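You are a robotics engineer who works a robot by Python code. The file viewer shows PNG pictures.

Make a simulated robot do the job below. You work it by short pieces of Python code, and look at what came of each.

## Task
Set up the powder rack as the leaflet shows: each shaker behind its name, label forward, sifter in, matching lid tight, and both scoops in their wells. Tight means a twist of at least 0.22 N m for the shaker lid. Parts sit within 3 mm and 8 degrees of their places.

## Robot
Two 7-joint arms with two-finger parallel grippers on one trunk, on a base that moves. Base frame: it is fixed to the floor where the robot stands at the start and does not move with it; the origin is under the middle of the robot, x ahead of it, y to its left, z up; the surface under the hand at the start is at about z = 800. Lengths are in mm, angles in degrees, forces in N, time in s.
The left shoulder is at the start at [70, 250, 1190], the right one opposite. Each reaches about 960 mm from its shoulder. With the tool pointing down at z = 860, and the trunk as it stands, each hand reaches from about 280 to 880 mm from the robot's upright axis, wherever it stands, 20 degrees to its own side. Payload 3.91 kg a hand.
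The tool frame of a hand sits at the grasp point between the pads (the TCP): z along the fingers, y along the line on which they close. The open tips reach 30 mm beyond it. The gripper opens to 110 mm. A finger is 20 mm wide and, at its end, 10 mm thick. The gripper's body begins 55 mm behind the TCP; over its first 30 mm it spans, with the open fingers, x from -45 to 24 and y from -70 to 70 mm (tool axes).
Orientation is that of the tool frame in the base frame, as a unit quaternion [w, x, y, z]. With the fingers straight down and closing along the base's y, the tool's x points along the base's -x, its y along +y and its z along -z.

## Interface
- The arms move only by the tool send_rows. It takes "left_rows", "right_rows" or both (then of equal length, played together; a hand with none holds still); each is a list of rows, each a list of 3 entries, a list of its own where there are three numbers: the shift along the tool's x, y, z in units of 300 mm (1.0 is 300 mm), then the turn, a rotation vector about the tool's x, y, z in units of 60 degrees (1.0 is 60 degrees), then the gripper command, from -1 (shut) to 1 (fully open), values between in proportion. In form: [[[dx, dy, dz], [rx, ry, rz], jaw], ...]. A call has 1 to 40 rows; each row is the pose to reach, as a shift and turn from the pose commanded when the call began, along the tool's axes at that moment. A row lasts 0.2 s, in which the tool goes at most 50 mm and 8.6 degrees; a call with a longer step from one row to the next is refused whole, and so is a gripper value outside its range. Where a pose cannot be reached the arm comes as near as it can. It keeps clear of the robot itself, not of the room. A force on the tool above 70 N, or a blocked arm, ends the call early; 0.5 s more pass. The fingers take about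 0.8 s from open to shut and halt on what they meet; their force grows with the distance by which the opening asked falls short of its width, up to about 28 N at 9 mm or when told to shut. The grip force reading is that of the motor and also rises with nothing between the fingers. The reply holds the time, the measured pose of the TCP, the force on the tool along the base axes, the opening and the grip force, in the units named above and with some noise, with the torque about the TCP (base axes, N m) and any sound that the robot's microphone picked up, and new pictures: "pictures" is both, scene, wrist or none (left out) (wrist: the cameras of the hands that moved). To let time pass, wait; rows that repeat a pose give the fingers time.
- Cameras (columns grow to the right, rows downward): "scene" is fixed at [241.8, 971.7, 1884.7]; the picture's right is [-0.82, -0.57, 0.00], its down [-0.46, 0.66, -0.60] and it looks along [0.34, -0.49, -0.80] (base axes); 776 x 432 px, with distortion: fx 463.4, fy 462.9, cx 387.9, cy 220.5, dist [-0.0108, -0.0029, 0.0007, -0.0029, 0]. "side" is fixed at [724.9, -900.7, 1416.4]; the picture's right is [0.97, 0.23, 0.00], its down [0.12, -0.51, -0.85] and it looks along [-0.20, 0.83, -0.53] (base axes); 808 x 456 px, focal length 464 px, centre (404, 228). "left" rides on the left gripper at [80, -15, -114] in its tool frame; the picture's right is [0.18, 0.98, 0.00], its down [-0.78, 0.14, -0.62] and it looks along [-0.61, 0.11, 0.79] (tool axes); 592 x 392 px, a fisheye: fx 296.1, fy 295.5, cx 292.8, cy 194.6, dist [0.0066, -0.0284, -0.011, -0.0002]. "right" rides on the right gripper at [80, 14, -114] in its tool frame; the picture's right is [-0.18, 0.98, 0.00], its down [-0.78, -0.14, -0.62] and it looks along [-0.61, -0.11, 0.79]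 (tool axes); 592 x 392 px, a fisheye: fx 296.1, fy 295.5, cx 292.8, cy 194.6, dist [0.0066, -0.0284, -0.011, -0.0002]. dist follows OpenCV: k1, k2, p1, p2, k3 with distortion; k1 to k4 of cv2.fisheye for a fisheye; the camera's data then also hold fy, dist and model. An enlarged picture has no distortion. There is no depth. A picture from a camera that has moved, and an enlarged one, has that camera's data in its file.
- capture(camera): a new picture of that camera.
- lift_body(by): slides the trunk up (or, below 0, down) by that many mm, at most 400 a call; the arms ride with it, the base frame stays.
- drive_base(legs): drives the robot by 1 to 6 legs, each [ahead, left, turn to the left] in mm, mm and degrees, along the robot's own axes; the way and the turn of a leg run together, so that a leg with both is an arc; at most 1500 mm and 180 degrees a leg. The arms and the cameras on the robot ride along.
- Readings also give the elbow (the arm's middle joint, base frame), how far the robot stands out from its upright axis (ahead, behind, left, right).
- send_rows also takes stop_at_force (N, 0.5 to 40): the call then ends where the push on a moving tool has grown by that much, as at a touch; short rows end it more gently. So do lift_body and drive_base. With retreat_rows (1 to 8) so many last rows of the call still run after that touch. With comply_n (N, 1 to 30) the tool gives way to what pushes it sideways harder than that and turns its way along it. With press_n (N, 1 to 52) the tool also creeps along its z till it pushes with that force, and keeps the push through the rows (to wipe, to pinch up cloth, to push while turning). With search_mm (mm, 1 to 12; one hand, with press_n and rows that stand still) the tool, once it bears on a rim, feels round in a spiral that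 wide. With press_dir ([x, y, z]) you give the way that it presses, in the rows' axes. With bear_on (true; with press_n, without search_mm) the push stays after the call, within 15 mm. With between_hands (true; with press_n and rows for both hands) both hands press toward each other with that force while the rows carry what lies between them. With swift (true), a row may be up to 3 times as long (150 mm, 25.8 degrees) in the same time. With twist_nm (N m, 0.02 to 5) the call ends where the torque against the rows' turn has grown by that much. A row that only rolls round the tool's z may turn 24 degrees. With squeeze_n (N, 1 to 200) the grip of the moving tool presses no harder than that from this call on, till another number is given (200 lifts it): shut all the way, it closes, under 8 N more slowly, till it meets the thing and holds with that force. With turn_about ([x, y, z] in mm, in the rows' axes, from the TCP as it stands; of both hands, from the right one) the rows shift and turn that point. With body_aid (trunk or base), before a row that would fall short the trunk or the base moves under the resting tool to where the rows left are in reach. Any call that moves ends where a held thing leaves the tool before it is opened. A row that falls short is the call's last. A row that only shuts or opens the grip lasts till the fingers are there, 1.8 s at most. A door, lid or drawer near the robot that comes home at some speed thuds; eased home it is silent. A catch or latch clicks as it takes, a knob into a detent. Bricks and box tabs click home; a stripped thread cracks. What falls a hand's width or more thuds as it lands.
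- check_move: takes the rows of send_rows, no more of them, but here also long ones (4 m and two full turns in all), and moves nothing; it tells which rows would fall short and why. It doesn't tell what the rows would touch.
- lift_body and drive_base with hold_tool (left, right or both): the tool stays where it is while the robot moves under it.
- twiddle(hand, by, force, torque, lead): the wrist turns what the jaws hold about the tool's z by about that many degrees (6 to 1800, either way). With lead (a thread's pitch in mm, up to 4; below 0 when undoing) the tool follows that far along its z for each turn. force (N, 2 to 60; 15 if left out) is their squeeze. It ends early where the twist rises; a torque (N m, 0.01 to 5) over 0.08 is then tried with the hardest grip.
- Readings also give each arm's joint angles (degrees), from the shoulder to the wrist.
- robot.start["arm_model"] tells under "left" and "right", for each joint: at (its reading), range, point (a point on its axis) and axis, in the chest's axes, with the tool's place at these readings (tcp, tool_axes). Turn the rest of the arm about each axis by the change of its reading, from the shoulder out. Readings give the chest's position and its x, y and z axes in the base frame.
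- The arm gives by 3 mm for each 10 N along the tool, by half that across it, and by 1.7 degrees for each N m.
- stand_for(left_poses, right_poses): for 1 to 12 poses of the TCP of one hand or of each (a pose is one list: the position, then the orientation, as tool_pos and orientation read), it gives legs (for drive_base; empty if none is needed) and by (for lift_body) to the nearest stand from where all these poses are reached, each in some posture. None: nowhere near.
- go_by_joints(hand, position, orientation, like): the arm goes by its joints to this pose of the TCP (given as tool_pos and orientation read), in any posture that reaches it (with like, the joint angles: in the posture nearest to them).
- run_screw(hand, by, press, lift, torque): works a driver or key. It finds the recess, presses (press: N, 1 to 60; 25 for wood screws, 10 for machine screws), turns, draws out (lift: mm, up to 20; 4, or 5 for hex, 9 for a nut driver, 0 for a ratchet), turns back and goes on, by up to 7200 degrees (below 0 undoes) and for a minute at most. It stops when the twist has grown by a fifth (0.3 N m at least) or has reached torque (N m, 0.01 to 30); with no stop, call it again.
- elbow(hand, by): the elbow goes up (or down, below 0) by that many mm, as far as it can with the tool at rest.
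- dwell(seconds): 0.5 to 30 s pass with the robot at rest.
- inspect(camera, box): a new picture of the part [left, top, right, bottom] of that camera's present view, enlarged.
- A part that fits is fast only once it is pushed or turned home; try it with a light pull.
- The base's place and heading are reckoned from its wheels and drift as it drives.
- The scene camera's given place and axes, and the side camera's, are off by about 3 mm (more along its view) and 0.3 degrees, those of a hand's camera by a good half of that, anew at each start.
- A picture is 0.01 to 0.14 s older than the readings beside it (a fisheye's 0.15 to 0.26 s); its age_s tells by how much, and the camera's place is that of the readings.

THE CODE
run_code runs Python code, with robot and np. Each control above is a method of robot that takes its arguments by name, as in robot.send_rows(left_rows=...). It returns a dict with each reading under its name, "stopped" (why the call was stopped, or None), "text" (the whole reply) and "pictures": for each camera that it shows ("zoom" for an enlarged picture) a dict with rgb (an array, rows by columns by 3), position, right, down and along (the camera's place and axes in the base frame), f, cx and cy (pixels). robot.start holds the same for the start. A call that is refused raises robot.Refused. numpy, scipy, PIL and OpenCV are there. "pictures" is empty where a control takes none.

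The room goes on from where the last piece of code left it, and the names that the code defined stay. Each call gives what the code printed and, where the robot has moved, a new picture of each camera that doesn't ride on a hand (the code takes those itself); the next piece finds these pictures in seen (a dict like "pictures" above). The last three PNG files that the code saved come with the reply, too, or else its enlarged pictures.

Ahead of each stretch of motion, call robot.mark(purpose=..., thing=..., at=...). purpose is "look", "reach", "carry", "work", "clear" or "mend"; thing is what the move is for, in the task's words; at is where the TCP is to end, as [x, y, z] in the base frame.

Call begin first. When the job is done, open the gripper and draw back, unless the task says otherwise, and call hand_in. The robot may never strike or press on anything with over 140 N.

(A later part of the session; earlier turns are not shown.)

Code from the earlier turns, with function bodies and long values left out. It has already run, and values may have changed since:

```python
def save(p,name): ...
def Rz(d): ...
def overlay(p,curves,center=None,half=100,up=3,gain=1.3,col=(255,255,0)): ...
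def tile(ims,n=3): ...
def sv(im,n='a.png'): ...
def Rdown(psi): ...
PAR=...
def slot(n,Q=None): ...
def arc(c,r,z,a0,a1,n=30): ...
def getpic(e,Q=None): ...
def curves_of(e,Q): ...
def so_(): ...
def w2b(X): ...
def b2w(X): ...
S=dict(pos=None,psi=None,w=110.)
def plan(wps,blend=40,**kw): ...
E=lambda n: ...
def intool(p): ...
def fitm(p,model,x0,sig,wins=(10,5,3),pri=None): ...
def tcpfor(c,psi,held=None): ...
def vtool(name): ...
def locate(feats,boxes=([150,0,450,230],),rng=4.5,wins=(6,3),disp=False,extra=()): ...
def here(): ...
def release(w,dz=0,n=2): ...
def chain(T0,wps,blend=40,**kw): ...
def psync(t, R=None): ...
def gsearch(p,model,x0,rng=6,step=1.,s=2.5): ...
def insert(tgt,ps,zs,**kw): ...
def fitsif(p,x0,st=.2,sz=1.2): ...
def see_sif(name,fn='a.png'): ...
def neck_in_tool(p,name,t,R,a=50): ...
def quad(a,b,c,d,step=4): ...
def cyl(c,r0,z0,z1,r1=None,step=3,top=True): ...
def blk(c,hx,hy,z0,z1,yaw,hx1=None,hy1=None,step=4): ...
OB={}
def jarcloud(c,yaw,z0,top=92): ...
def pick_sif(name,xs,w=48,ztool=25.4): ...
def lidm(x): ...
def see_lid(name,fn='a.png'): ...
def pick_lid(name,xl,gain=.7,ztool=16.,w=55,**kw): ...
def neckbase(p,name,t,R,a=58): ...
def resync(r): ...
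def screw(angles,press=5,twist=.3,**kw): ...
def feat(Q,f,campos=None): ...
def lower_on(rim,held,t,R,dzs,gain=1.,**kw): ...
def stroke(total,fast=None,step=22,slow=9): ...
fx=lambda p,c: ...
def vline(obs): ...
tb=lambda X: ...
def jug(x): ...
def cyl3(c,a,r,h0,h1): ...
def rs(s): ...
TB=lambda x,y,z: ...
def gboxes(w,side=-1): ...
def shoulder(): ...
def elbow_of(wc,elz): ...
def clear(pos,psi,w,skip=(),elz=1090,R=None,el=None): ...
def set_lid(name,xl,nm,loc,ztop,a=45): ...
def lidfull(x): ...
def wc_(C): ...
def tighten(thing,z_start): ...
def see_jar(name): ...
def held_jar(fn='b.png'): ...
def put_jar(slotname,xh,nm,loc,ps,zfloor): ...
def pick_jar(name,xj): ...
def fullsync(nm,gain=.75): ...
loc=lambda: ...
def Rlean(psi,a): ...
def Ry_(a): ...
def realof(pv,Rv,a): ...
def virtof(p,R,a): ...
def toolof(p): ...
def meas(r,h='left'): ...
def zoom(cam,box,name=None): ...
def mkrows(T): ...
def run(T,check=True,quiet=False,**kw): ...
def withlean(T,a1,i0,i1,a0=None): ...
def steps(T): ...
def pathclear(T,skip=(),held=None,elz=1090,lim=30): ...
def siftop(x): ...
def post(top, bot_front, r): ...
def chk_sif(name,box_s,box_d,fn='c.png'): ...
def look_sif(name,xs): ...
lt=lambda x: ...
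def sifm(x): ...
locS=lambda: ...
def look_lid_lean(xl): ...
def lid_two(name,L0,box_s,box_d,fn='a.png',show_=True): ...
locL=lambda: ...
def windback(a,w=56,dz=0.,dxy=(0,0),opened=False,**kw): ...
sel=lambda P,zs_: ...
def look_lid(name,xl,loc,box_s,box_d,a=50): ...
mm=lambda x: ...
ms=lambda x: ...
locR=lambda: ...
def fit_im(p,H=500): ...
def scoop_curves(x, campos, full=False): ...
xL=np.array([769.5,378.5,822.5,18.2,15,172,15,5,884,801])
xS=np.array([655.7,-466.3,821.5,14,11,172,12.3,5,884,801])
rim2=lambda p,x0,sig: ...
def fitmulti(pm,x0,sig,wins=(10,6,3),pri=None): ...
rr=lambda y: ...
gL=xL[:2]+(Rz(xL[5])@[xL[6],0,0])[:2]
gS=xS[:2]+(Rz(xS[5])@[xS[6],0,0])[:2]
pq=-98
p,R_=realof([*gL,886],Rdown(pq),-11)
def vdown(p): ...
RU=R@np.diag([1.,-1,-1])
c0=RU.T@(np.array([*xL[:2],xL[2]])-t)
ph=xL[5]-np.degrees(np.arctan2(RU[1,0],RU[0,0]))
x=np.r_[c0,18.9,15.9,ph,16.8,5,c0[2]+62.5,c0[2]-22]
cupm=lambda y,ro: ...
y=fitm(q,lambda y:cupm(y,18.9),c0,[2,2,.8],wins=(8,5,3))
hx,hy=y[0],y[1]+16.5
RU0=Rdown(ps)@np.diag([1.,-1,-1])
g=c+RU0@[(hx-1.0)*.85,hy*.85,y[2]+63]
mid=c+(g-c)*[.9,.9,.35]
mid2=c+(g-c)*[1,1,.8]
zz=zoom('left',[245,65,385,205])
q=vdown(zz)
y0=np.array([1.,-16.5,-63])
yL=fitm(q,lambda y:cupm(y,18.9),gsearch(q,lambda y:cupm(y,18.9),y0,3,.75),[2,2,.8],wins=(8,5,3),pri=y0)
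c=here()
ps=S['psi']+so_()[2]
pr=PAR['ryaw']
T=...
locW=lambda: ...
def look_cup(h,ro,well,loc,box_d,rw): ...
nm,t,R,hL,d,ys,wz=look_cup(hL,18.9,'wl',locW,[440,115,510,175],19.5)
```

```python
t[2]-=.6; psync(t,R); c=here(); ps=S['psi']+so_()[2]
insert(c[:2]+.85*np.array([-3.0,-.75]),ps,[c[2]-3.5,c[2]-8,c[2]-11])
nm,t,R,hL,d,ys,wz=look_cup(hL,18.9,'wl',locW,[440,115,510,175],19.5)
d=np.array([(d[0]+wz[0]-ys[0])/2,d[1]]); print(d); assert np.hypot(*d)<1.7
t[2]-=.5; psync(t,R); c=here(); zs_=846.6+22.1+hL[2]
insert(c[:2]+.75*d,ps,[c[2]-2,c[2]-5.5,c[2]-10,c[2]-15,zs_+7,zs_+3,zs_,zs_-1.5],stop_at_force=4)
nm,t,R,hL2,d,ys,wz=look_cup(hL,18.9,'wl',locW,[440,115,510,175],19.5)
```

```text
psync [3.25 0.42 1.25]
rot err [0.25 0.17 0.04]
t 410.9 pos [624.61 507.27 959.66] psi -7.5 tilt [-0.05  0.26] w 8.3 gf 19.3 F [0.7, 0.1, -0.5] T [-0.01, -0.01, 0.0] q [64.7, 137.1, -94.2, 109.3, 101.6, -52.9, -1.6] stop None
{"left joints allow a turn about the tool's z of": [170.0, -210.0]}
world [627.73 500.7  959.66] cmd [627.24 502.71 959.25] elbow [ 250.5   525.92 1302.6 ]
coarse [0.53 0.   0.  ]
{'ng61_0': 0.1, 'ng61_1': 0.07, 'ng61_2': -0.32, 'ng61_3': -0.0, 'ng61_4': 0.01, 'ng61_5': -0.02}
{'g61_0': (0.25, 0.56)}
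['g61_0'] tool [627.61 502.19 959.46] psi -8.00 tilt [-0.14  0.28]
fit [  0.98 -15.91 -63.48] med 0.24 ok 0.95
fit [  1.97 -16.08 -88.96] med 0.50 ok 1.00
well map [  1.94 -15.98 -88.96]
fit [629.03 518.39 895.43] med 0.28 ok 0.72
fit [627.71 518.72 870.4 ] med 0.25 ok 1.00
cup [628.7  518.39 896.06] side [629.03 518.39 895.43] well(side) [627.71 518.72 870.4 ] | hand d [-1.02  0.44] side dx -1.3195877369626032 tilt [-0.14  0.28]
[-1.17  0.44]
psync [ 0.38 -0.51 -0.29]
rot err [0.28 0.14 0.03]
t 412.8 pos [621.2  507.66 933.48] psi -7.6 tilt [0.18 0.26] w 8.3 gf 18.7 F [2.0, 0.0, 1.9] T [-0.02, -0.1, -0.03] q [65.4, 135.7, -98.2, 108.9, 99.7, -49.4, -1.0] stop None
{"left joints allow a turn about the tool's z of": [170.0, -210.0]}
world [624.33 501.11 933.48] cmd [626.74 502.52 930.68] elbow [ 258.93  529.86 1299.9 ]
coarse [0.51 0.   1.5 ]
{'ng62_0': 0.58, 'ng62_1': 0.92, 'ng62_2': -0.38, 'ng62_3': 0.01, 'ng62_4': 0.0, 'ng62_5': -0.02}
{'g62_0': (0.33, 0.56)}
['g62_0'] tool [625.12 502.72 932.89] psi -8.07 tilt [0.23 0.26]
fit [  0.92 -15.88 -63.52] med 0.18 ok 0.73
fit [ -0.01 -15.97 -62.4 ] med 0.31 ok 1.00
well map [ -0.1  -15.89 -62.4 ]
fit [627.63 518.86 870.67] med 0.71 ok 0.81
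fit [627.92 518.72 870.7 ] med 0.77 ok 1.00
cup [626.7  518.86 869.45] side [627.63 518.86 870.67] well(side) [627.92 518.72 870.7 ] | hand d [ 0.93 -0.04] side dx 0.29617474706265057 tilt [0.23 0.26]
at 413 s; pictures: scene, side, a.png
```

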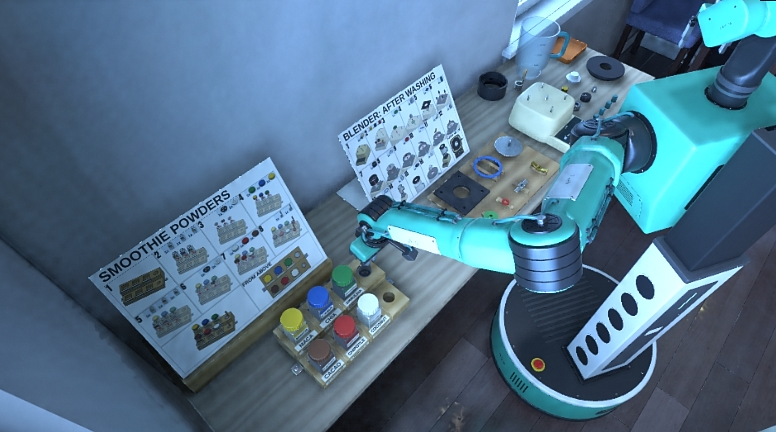

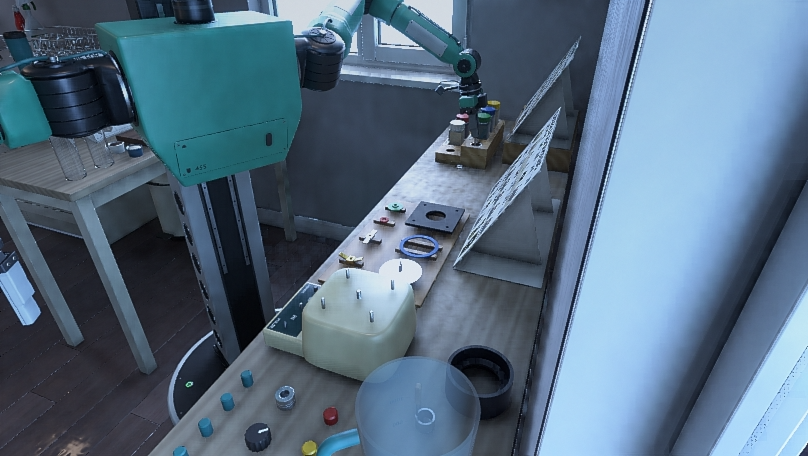

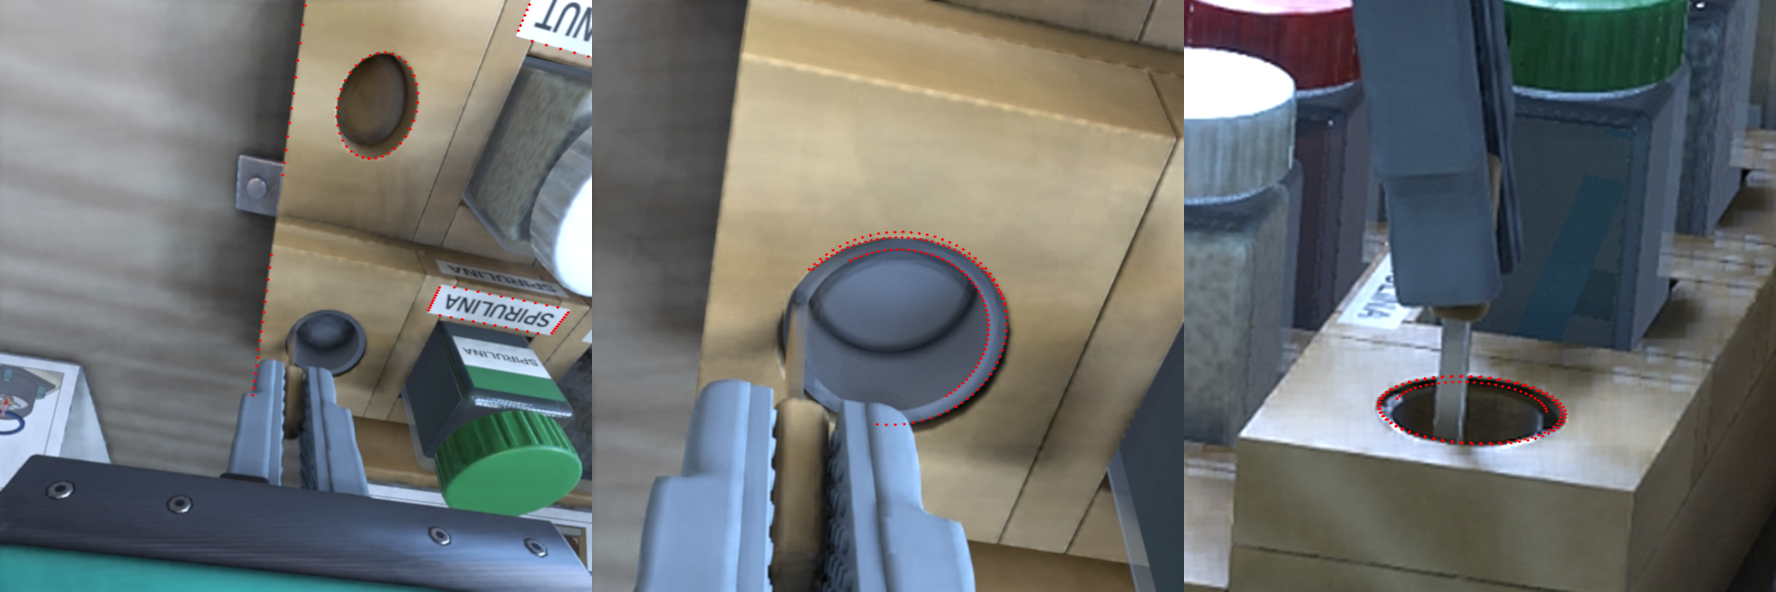

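```python
fullsync(nm); c=here(); ps=S['psi']+so_()[2]; print(c,ps); assert abs(c[2]-932.9)<1
gW=slot('wl')[:2]+(Rz(-98)@[16,0,0])[:2]; OB['scoopLw']=blk(gW,5,5,868,933,-8,step=2)
T0=release(28,0,2); pq=-98
T=chain(T0,[[c[0],c[1],990,ps,28,.8],[c[0]-12,c[1]-80,1000,ps-8,32],[590,60,995,-65,36],[635,-380,975,pq,36],[gS[0],gS[1]+18,942,pq,36,.8],[gS[0]-2,gS[1]+2,926,pq,36,.6]],blend=[15,40,150,50,12])
T=withlean(T,-17,8,len(T)-8); steps(T)
assert pathclear(T[2:],skip=('scoopLw',),elz=1080)>10
pathclear(T[1:8],elz=1250)
for z in (926,905,886):
    p,R_=realof([*gS,z],Rdown(pq),-17); print(z,clear(p,pq,34,('scoopS',),1080,R=R_)[:2])
robot.mark(purpose='reach',thing='small scoop',at=list(w2b(np.array([*gS,886.]))))
run(T)
zz=zoom('left',[245,45,385,185]); q=vdown(zz); t,R=toolof(zz); t=b2w(t); R=Rz(so_()[2])@R; RU=R@np.diag([1.,-1,-1])
c0=RU.T@(np.array([*xS[:2],xS[2]])-t); ph=xS[5]-np.degrees(np.arctan2(RU[1,0],RU[0,0])); print(c0,ph)
y=fitm(q,lambda y:cupm(y,14.4),gsearch(q,lambda y:cupm(y,14.4),c0,5,.75),[2,2,.8],wins=(8,5,3),pri=c0)
x=np.r_[y,14.4,11.4,ph,11.4,4.8,y[2]+62.5,y[2]-20]
sv(overlay(q,scoop_curves(x,q['position']),up=1.4,gain=1.5,col=(255,0,0)),'a.png')
save(zoom('scene',[335,240,425,325]),'b.png')
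```

```text
fullsync [-1.62  0.19  2.21] [ 0.27 -0.23 -0.04]
[625.12 502.72 932.89] -8.06535175835644
rows 29 max step 45.8 mm 6.2 deg
clearance [('scoopS', (13.6, 'tip+', [640.0, -462.0, 926.0, -98.0])), ('jug', (26.0, 'box', [640.0, -462.0, 926.0, -98.0]))]
clearance [('scoopLw', (8.8, 'tip+', [625.0, 503.0, 940.0, -8.0]))]
926 [('jug', (24.0, 'box')), ('blender', (46.6, 'fing-'))]
905 [('jug', (24.3, 'box')), ('blender', (42.1, 'fing-'))]
886 [('jug', (25.6, 'box')), ('blender', (34.0, 'body'))]
t 419.4 pos [ 650.89 -456.37  925.48] psi -97.1 tilt [-0.24  0.23] w 35.5 gf 0.1 F [0.4, -0.7, -1.3] T [0.02, 0.01, -0.01] q [71.3, 12.9, -69.0, 67.2, 69.7, -80.8, -10.5] stop None
{"left joints allow a turn about the tool's z of": [160.0, -190.0]}
world [ 646.88 -463.11  925.48] cmd [ 640.47 -462.06  926.  ] elbow [ 618.88  -33.32 1069.  ]
[  -1.33  -10.12 -101.95] 89.70728928843495
fit [  -1.1   -12.11 -101.45] med 0.28 ok 1.00
at 419 s; pictures: scene, side, a.png, b.png
```

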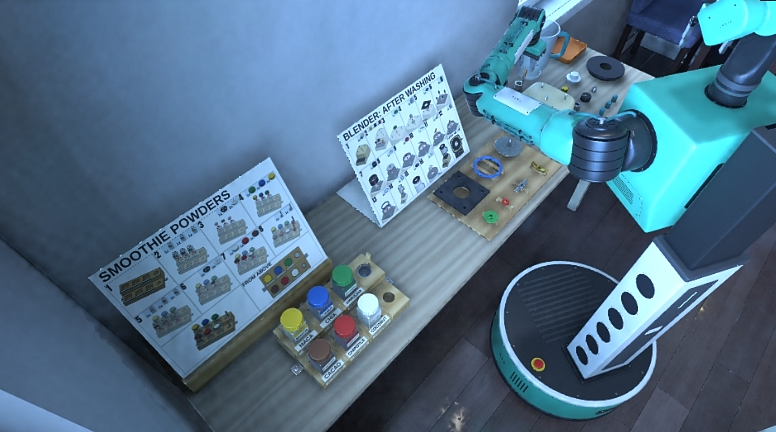

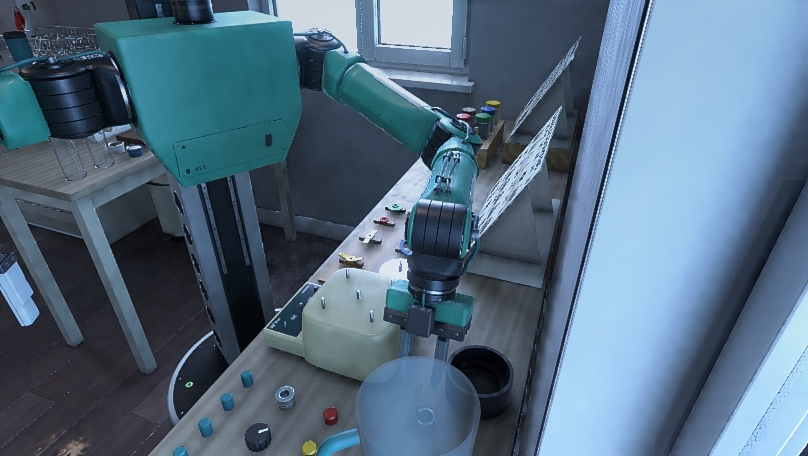

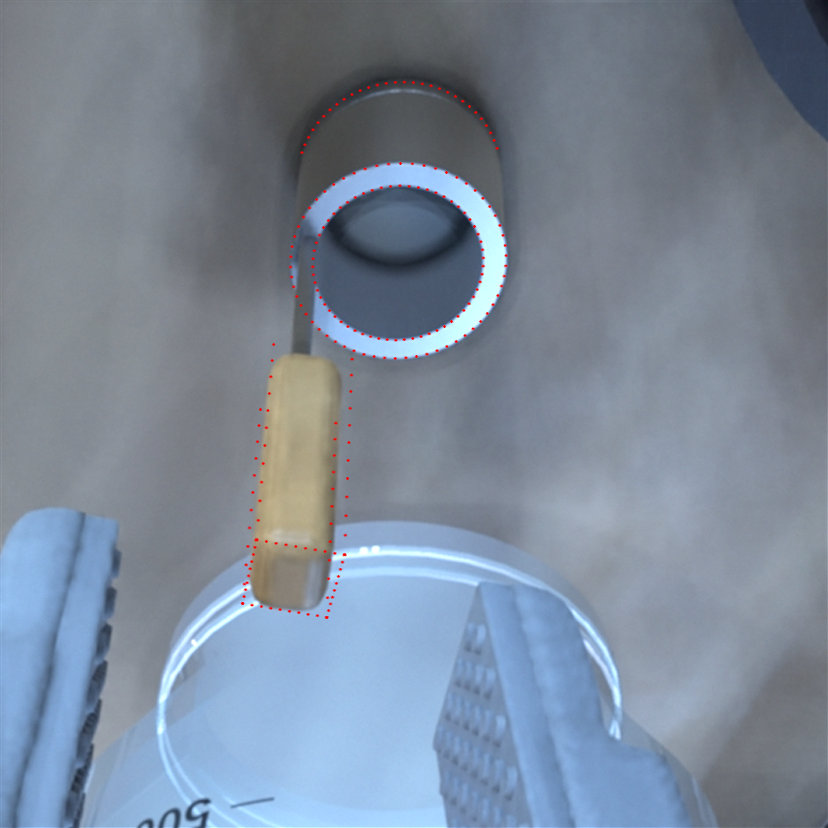

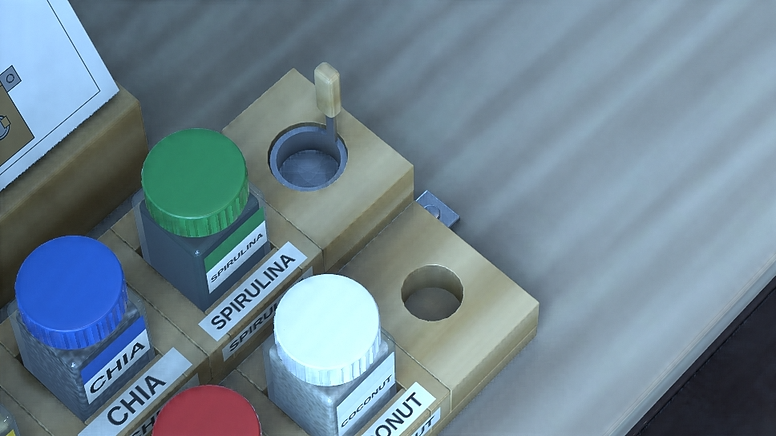

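```python
hx,hy=y[0],y[1]+11.7
ps=S['psi']+so_()[2]; RU0=Rdown(ps)@np.diag([1.,-1,-1])
psync(np.array([*xS[:2],xS[2]])-RU0@y); c=here(); g=c+RU0@[(hx-1.5)*.8,hy*.8,y[2]+63]
mid=c+(g-c)*[.9,.9,.35]; mid2=c+(g-c)*[1,1,.8]
run([[*mid,ps,33],[*mid2,ps,27],[*g,ps,21],[*g,ps,0]],check=False,squeeze_n=15)
zz=zoom('left',[245,55,385,195]); q=vdown(zz); y0=np.array([1.,-11.5,-63])
yS=fitm(q,lambda y:cupm(y,14.4),gsearch(q,lambda y:cupm(y,14.4),y0,3,.75),[2,2,.8],wins=(8,5,3),pri=y0)
sv(overlay(q,cupm(yS,14.4)+[arc(yS,14.4,yS[2]-19,-70,50)],up=1.3,gain=1.5,col=(255,0,0)),'a.png')
OB.pop('scoopS'); c=here(); pr=PAR['ryaw']
hS=np.array([yS[0],-yS[1],-yS[2]]); HELD=np.array([hS[0],hS[1],0]); t=np.array(tcpfor(slot('ws'),pr))
T=plan([[c[0],c[1]+4,925,ps,0,.7],[640,-380,985,ps,0],[600,60,990,-60,0],[t[0]+6,t[1]-70,965,pr-4,0],[*t,957,pr,0,.8],[*t,936,pr,0,.6]],blend=[20,50,150,30,10])
steps(T); pathclear(T[1:],held=(9,27,86),elz=1080)
print(robot.check_move(left_rows=mkrows(np.vstack([T,[[*t,915,pr,0],[*t,897,pr,0]]])))['text'][:500])
```

```text
psync [ 2.34 -0.93 -1.6 ]
t 421.4 pos [ 650.27 -458.67  886.41] psi -97.2 tilt [-0.15 -0.02] w 8.4 gf 20.0 F [-0.6, 0.6, -0.1] T [0.01, -0.01, -0.01] q [69.5, 12.3, -71.2, 65.2, 69.4, -77.0, -11.6] stop None
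{"left joints allow a turn about the tool's z of": [160.0, -210.0]}
world [ 646.25 -465.4   886.41] cmd [ 642.85 -465.11  885.95] elbow [ 613.09  -31.88 1053.7 ]
fit [ -0.33 -11.35 -63.39] med 0.25 ok 1.00
rows 27 max step 46.8 mm 5.7 deg
clearance [('blender', (3.6, 'held', [630.0, -266.0, 986.0, -88.0])), ('rack', (10.3, 'held', [545.0, 489.0, 960.0, -10.0])), ('collar', (18.3, 'held', [642.0, -440.0, 939.0, -98.0]))]
every row is in reach
at 421 s; pictures: scene, side, a.png
```

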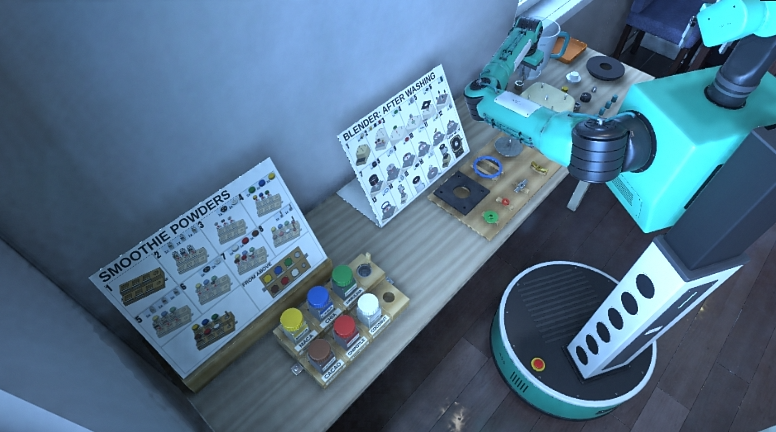

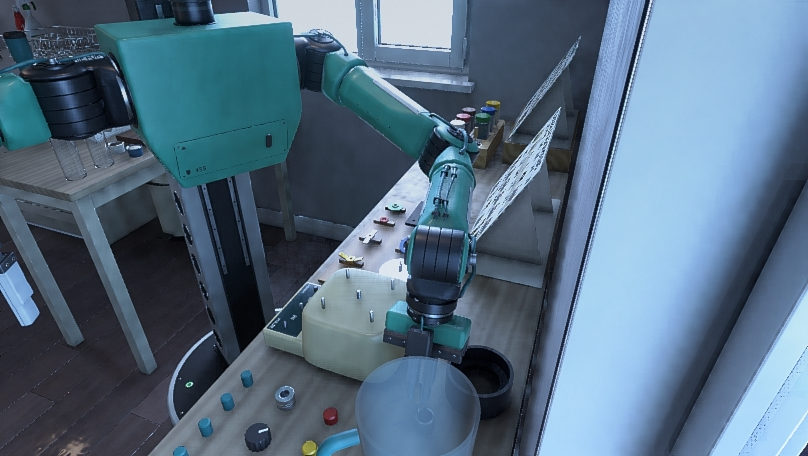

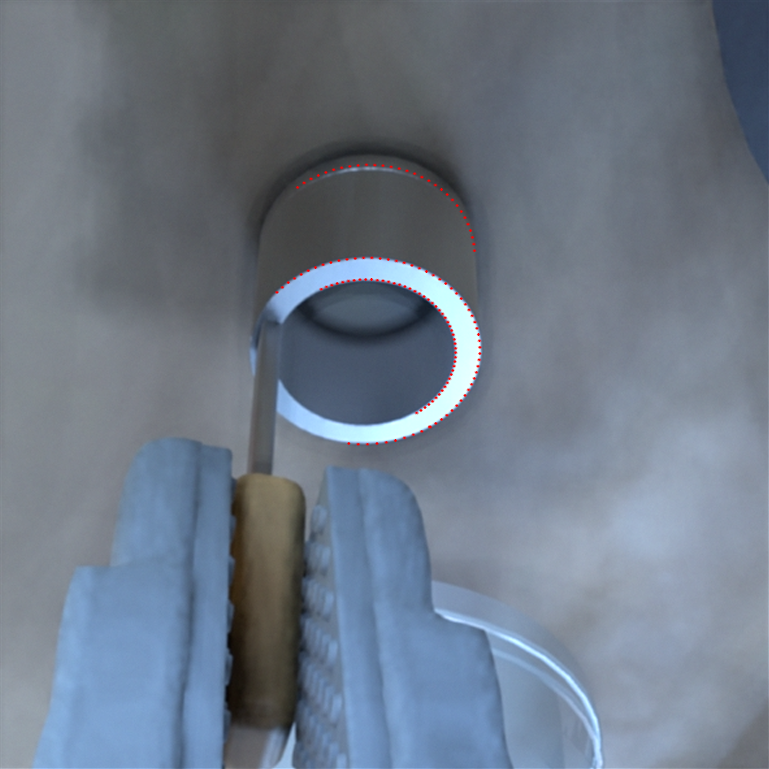

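```python
T=plan([[c[0],c[1]+4,935,ps,0,.7],[650,-385,1012,ps,0],[600,40,1008,-62,0],[t[0]-4,t[1]-70,968,pr-4,0],[*t,958,pr,0,.8],[*t,936,pr,0,.6]],blend=[20,50,150,30,10])
steps(T); assert pathclear(T[1:],held=(9,27,86),elz=1080)>10
robot.mark(purpose='carry',thing='small scoop',at=list(w2b(np.array([*t,898.]))))
run(T)
locW=lambda: locate(['L_coco','L_chip','L_spir','ELr','EHr','ELf'],boxes=([130,0,460,230],),rng=6)
bdw=[420,125,490,185]
nm,t,R,hS,d,ys,wz=look_cup(hS,14.4,'ws',locW,bdw,15.0)
```

```text
rows 28 max step 46.1 mm 5.5 deg
clearance [('rack', (13.2, 'held', [543.0, 519.0, 936.0, -8.0])), ('collar', (23.1, 'held', [644.0, -450.0, 940.0, -98.0])), ('blender', (28.3, 'held', [634.0, -250.0, 1011.0, -87.0]))]
Traceback (most recent call last):
  File "code182", line 4, in <module>
    run(T)
    ~~~^^^
  File "code119", line 23, in run
    if 'would fall short' in c['text']: raise RuntimeError(c['text'])
                                        ^^^^^^^^^^^^^^^^^^^^^^^^^^^^^
RuntimeError: left hand would fall short: row 16, 17, 18, 21, 22, 23 (row 16: joint 4 at its end (1 is at the shoulder); short by 23.0 mm and 3.0 degrees; another posture of the arm reaches the last pose; with body_aid the robot looks for a place from which the rows are in reach)
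at 421 s; pictures: scene, side
```

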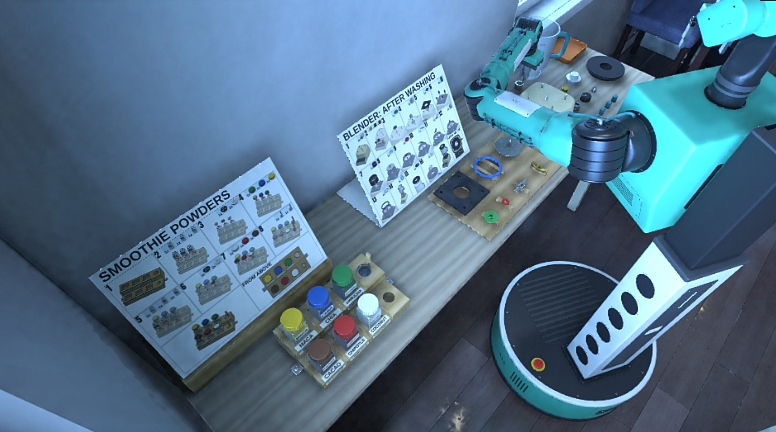

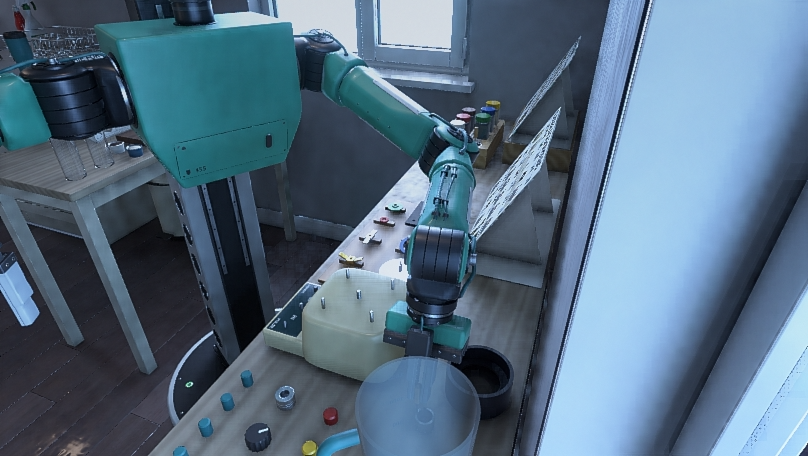

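```python
ok=None
for via in [(630,120,990,-70),(645,150,985,-70),(655,180,980,-70),(640,200,975,-75)]:
    for pre in [(8,-70,965),(15,-60,968)]:
        T=plan([[c[0],c[1]+4,935,ps,0,.7],[650,-385,1010,ps,0],[*via,0],[t[0]+pre[0],t[1]+pre[1],pre[2],pr-8,0],[*t,958,pr,0,.8],[*t,936,pr,0,.6]],blend=[20,50,130,30,10])
        tx=robot.check_move(left_rows=mkrows(np.vstack([T,[[*t,915,pr,0],[*t,897,pr,0]]])))['text']; print(via,pre,len(T),tx[:110])
        if 'fall short' not in tx:
            v=pathclear(T[1:],held=(9,27,86),elz=1080)
            if ok is None and v>10: ok=T
print(ok is not None)
```

```text
(630, 120, 990, -70) (8, -70, 965) 28 every row is in reach
clearance [('rack', (9.8, 'held', [546.0, 491.0, 961.0, -11.0])), ('collar', (23.0, 'held', [644.0, -450.0, 940.0, -98.0])), ('blender', (28.6, 'held', [645.0, -248.0, 1005.0, -90.0]))]
(630, 120, 990, -70) (15, -60, 968) 28 every row is in reach
clearance [('rack', (7.9, 'held', [549.0, 493.0, 962.0, -12.0])), ('collar', (23.0, 'held', [644.0, -450.0, 940.0, -98.0])), ('blender', (28.6, 'held', [645.0, -248.0, 1005.0, -90.0]))]
(645, 150, 985, -70) (8, -70, 965) 28 every row is in reach
clearance [('rack', (9.8, 'held', [546.0, 491.0, 961.0, -11.0])), ('collar', (22.9, 'held', [644.0, -450.0, 940.0, -98.0])), ('blLeaf', (23.1, 'held', [647.0, -85.0, 996.0, -82.0]))]
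(645, 150, 985, -70) (15, -60, 968) 28 every row is in reach
clearance [('rack', (7.8, 'held', [550.0, 492.0, 962.0, -12.0])), ('collar', (22.9, 'held', [644.0, -450.0, 940.0, -98.0])), ('blLeaf', (23.1, 'held', [647.0, -63.0, 995.0, -81.0]))]
(655, 180, 980, -70) (8, -70, 965) 28 every row is in reach
clearance [('rack', (9.7, 'held', [546.0, 491.0, 961.0, -11.0])), ('blLeaf', (16.6, 'held', [653.0, -80.0, 994.0, -83.0])), ('collar', (22.7, 'held', [644.0, -449.0, 941.0, -98.0]))]
(655, 180, 980, -70) (15, -60, 968) 28 every row is in reach
clearance [('rack', (7.8, 'held', [550.0, 492.0, 963.0, -12.0])), ('blLeaf', (17.0, 'held', [653.0, -82.0, 994.0, -83.0])), ('collar', (22.8, 'held', [644.0, -450.0, 941.0, -98.0]))]
(640, 200, 975, -75) (8, -70, 965) 29 every row is in reach
clearance [('rack', (9.8, 'held', [546.0, 491.0, 961.0, -11.0])), ('collar', (23.0, 'held', [644.0, -450.0, 940.0, -98.0])), ('blLeaf', (23.1, 'held', [645.0, -64.0, 991.0, -85.0])), ('blender', (28.9, 'held', [648.0, -271.0, 1003.0, -94.0]))]
(640, 200, 975, -75) (15, -60, 968) 29 every row is in reach
clearance [('rack', (7.9, 'held', [549.0, 493.0, 962.0, -12.0])), ('blLeaf', (22.9, 'held', [645.0, -67.0, 991.0, -85.0])), ('collar', (23.1, 'held', [644.0, -450.0, 940.0, -98.0])), ('blender', (28.7, 'held', [648.0, -249.0, 1002.0, -93.0]))]
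False
at 421 s; pictures: scene, side
```

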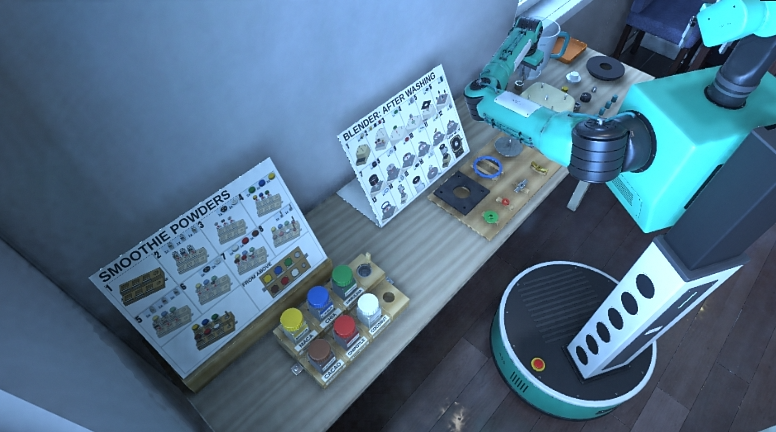

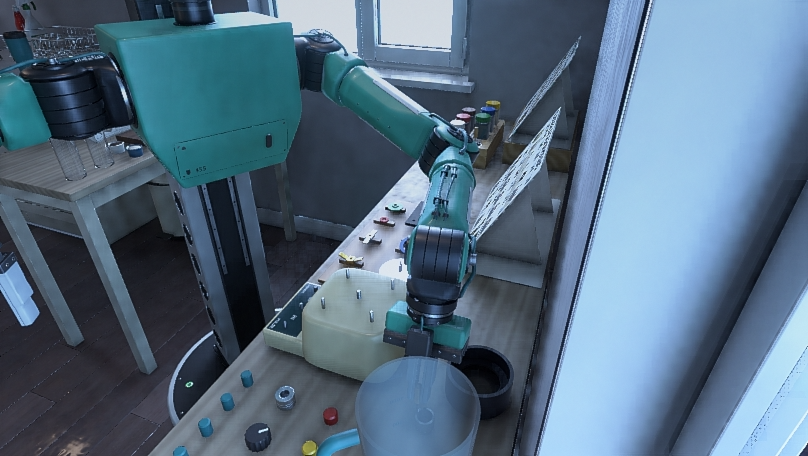

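```python
T=plan([[c[0],c[1]+4,935,ps,0,.7],[650,-385,1010,ps,0],[630,120,990,-70,0],[t[0]+8,t[1]-70,972,pr-8,0],[*t,962,pr,0,.8],[*t,936,pr,0,.6]],blend=[20,50,130,30,10])
steps(T); assert pathclear(T[1:],held=(9,27,86),elz=1080)>9
robot.mark(purpose='carry',thing='small scoop',at=list(w2b(np.array([*t,898.]))))
run(T)
locW=lambda: locate(['L_coco','L_chip','L_spir','ELr','EHr','ELf'],boxes=([130,0,460,230],),rng=6)
bdw=[420,125,490,185]
nm,t,R,hS,d,ys,wz=look_cup(hS,14.4,'ws',locW,bdw,15.0)
```

```text
rows 28 max step 46.4 mm 7.4 deg
clearance [('rack', (12.9, 'held', [545.0, 497.0, 965.0, -11.0])), ('collar', (22.8, 'held', [644.0, -450.0, 941.0, -98.0])), ('blender', (28.5, 'held', [645.0, -269.0, 1005.0, -92.0]))]
t 428.1 pos [538.77 525.54 937.17] psi -7.4 tilt [-0.29 -0.03] w 8.4 gf 19.5 F [0.3, -0.4, 0.3] T [0.03, 0.01, 0.01] q [39.9, 143.3, -106.3, 116.3, 137.0, -19.1, -35.2] stop None
{"left joints allow a turn about the tool's z of": [150.0, -230.0]}
world [542.03 519.6  937.17] cmd [542.84 519.25 936.  ] elbow [ 271.99  470.46 1420.5 ]
coarse [0.53 1.5  3.  ]
{'ng63_0': 0.81, 'ng63_1': 2.28, 'ng63_2': 0.16, 'ng63_3': 0.04, 'ng63_4': -0.01, 'ng63_5': 0.03}
{'g63_0': (0.31, 0.62)}
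['g63_0'] tool [542.45 522.13 938.15] psi -7.80 tilt [-0.32  0.03]
fit [ -0.45 -11.47 -63.48] med 0.25 ok 0.99
fit [  -1.78   -8.62 -101.42] med 0.28 ok 1.00
well map [  -1.74   -8.57 -101.42]
fit [543.36 533.45 873.17] med 0.44 ok 0.80
fit [544.74 530.43 836.48] med 0.25 ok 1.00
cup [544.09 533.46 874.67] side [543.36 533.45 873.17] well(side) [544.74 530.43 836.48] | hand d [ 0.71 -2.99] side dx 1.3770073747489278 tilt [-0.32  0.03]
at 428 s; pictures: scene, side, a.png
```

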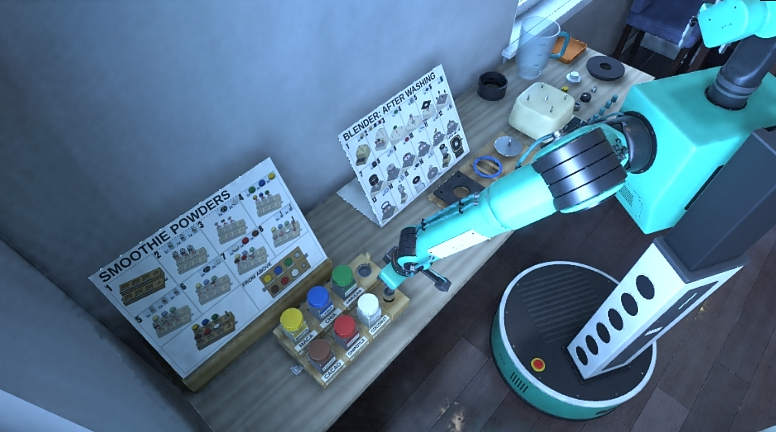

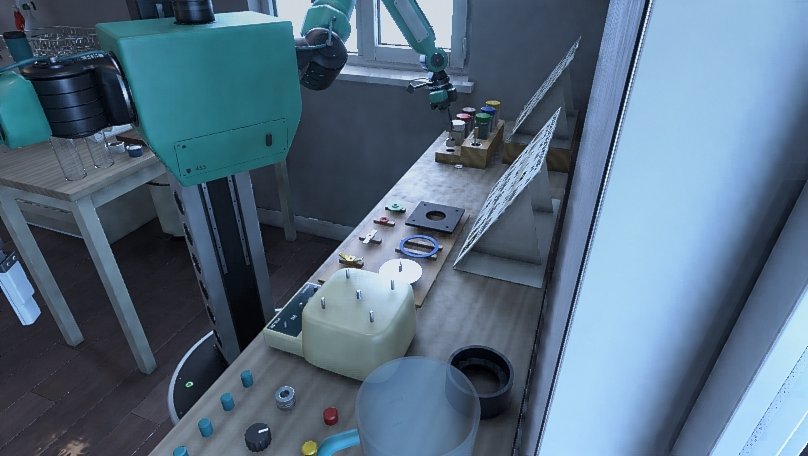

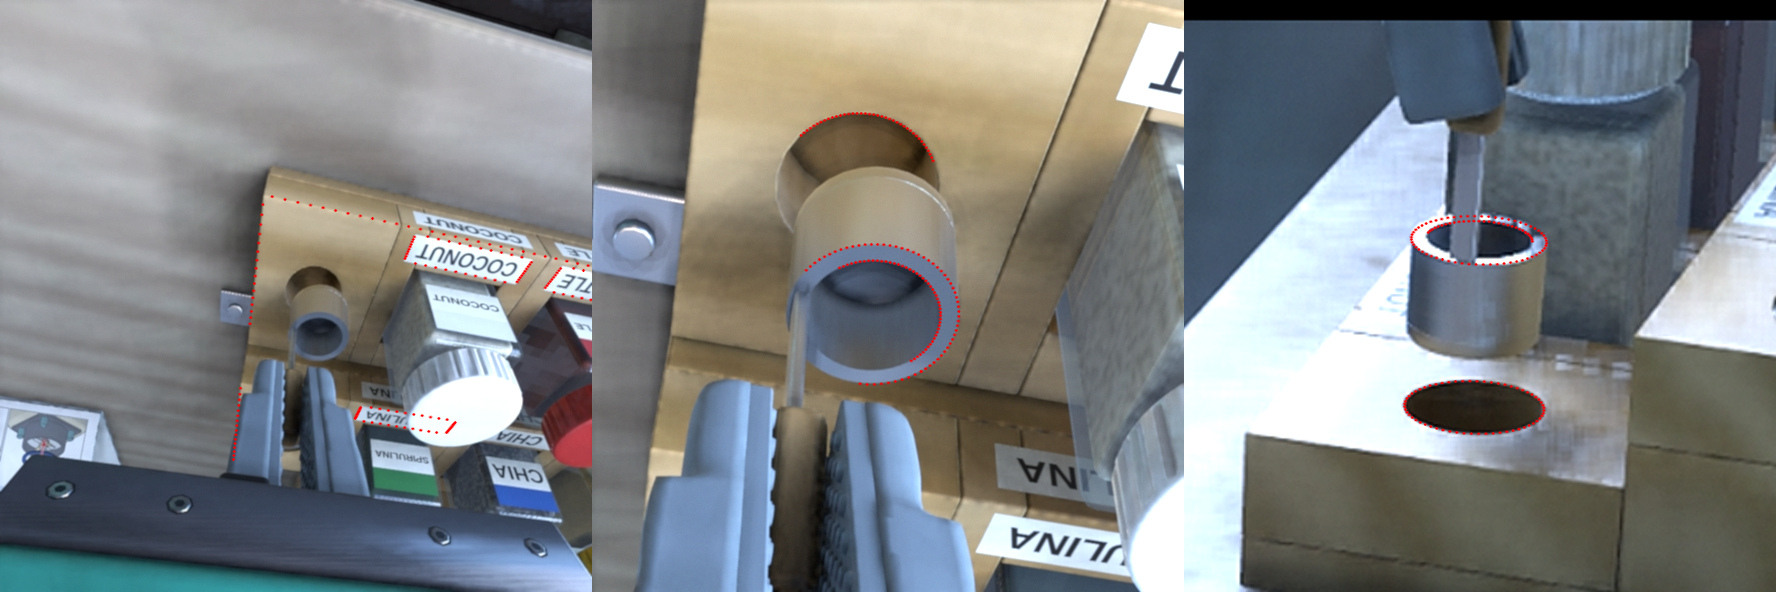

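```python
t[2]-=.9; psync(t,R); c=here(); ps=S['psi']+so_()[2]
insert(c[:2]+.85*np.array([1.2,-3.0]),ps,[c[2]-3.5,c[2]-8.5,c[2]-11.5])
nm,t,R,hS,d,ys,wz=look_cup(hS,14.4,'ws',locW,bdw,15.0)
d=np.array([d[0]*.3+.7*(wz[0]-ys[0]),d[1]]); print(d); assert np.hypot(*d)<1.7
t[2]-=.7; psync(t,R); c=here(); zs_=812.8+22.1+hS[2]
insert(c[:2]+.7*d,ps,[c[2]-2,c[2]-5.5,c[2]-10,c[2]-15,zs_+7,zs_+3,zs_,zs_-1.5],stop_at_force=4)
nm,t,R,hS2,d,ys,wz=look_cup(hS,14.4,'ws',locW,bdw,15.0)
```

```text
psync [-0.4   2.89  1.25]
rot err [0.02 0.32 0.24]
t 429.1 pos [540.27 523.16 925.26] psi -7.3 tilt [-0.42 -0.15] w 8.4 gf 19.0 F [1.1, 0.0, -0.3] T [-0.03, 0.0, 0.0] q [39.7, 141.6, -107.3, 116.3, 136.4, -17.1, -34.5] stop None
{"left joints allow a turn about the tool's z of": [160.0, -230.0]}
world [543.52 517.21 925.26] cmd [543.47 519.58 925.75] elbow [ 281.62  473.99 1416.5 ]
coarse [0.5 0.  1.5]
{'ng64_0': 0.43, 'ng64_1': 0.67, 'ng64_2': -0.18, 'ng64_3': 0.0, 'ng64_4': 0.0, 'ng64_5': 0.02}
{'g64_0': (0.25, 0.58)}
['g64_0'] tool [543.13 517.4  925.34] psi -7.78 tilt [-0.41 -0.01]
fit [ -0.51 -11.48 -63.57] med 0.25 ok 1.00
fit [ -0.45 -13.4  -88.61] med 0.26 ok 1.00
well map [ -0.47 -13.24 -88.61]
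fit [544.62 528.69 861.23] med 0.46 ok 0.83
fit [544.84 530.43 836.41] med 0.24 ok 0.97
cup [544.73 528.69 861.76] side [544.62 528.69 861.23] well(side) [544.84 530.43 836.41] | hand d [0.02 1.9 ] side dx 0.2129061510432848 tilt [-0.41 -0.01]
[0.16 1.9 ]
Traceback (most recent call last):
  File "code185", line 4, in <module>
    d=np.array([d[0]*.3+.7*(wz[0]-ys[0]),d[1]]); print(d); assert np.hypot(*d)<1.7
                                                                  ^^^^^^^^^^^^^^^^
AssertionError
at 429 s; pictures: scene, side, a.png
```

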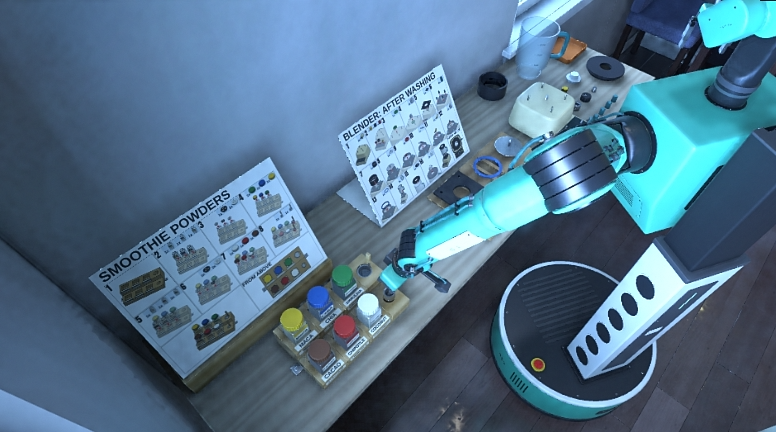

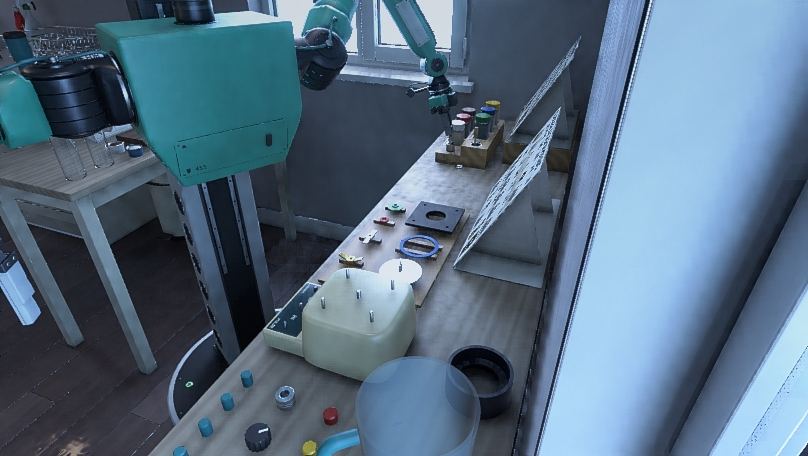

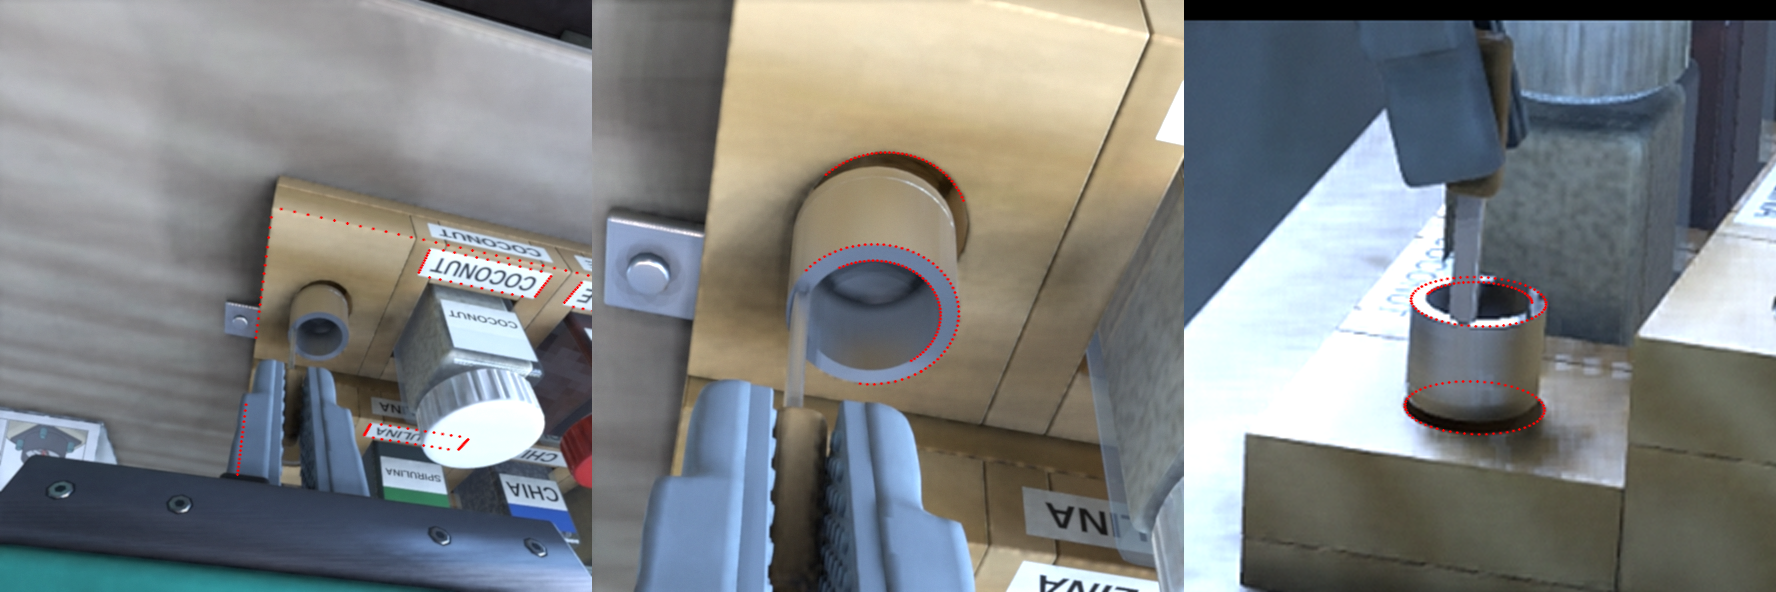

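```python
t[2]-=.4; psync(t,R); c=here(); zs_=812.8+22.1+hS[2]
insert(c[:2]+np.array([.2,1.65]),ps,[c[2]-1,c[2]-4.5,c[2]-9,c[2]-14.5,zs_+7,zs_+3,zs_,zs_-1.5],stop_at_force=4)
nm,t,R,hS2,d,ys,wz=look_cup(hS,14.4,'ws',locW,bdw,15.0)
```

```text
psync [-0.34 -2.18 -0.81]
rot err [-0.01  0.41  0.26]
STOPPED stopped in row 8 (left hand): the force on the tool changed by as much as was asked; the commanded pose now lies on the row's line, as far along as the tool got
t 431.5 pos [539.37 523.34 898.37] psi -7.4 tilt [-0.28  0.08] w 8.4 gf 20.3 F [1.1, 2.4, -0.6] T [0.04, -0.1, 0.01] q [40.8, 138.3, -110.2, 115.4, 135.1, -13.7, -33.9] stop stopped in row 8 (left hand): the force on the tool changed by as much as was asked; the commanded pose now lies on the row's line, as far along as the tool got
{"left joints allow a turn about the tool's z of": [160.0, -230.0], 'stopped in row 8 (left hand)': "the force on the tool changed by as much as was asked; the commanded pose now lies on the row's line, as far along as the tool got"}
world [542.62 517.4  898.37] cmd [543.33 519.05 898.37] elbow [ 296.4   484.88 1397.6 ]
coarse [0.46 0.   1.5 ]
{'ng65_0': 0.57, 'ng65_1': 0.76, 'ng65_2': -0.07, 'ng65_3': 0.0, 'ng65_4': 0.0, 'ng65_5': 0.02}
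{'g65_0': (0.27, 0.54)}
['g65_0'] tool [543.09 518.32 898.66] psi -7.79 tilt [-0.26  0.09]
fit [ -0.65 -11.74 -63.69] med 0.40 ok 0.94
fit [ -0.24 -12.39 -61.95] med 0.28 ok 1.00
well map [ -0.3  -12.17 -61.95]
fit [545.22 529.99 836.89] med 0.92 ok 0.79
fit [544.32 530.44 836.69] med 0.66 ok 1.00
cup [545.04 529.97 834.98] side [545.22 529.99 836.89] well(side) [544.32 530.44 836.69] | hand d [-0.31  0.69] side dx -0.8962841760526317 tilt [-0.26  0.09]
at 431 s; pictures: scene, side, a.png
```

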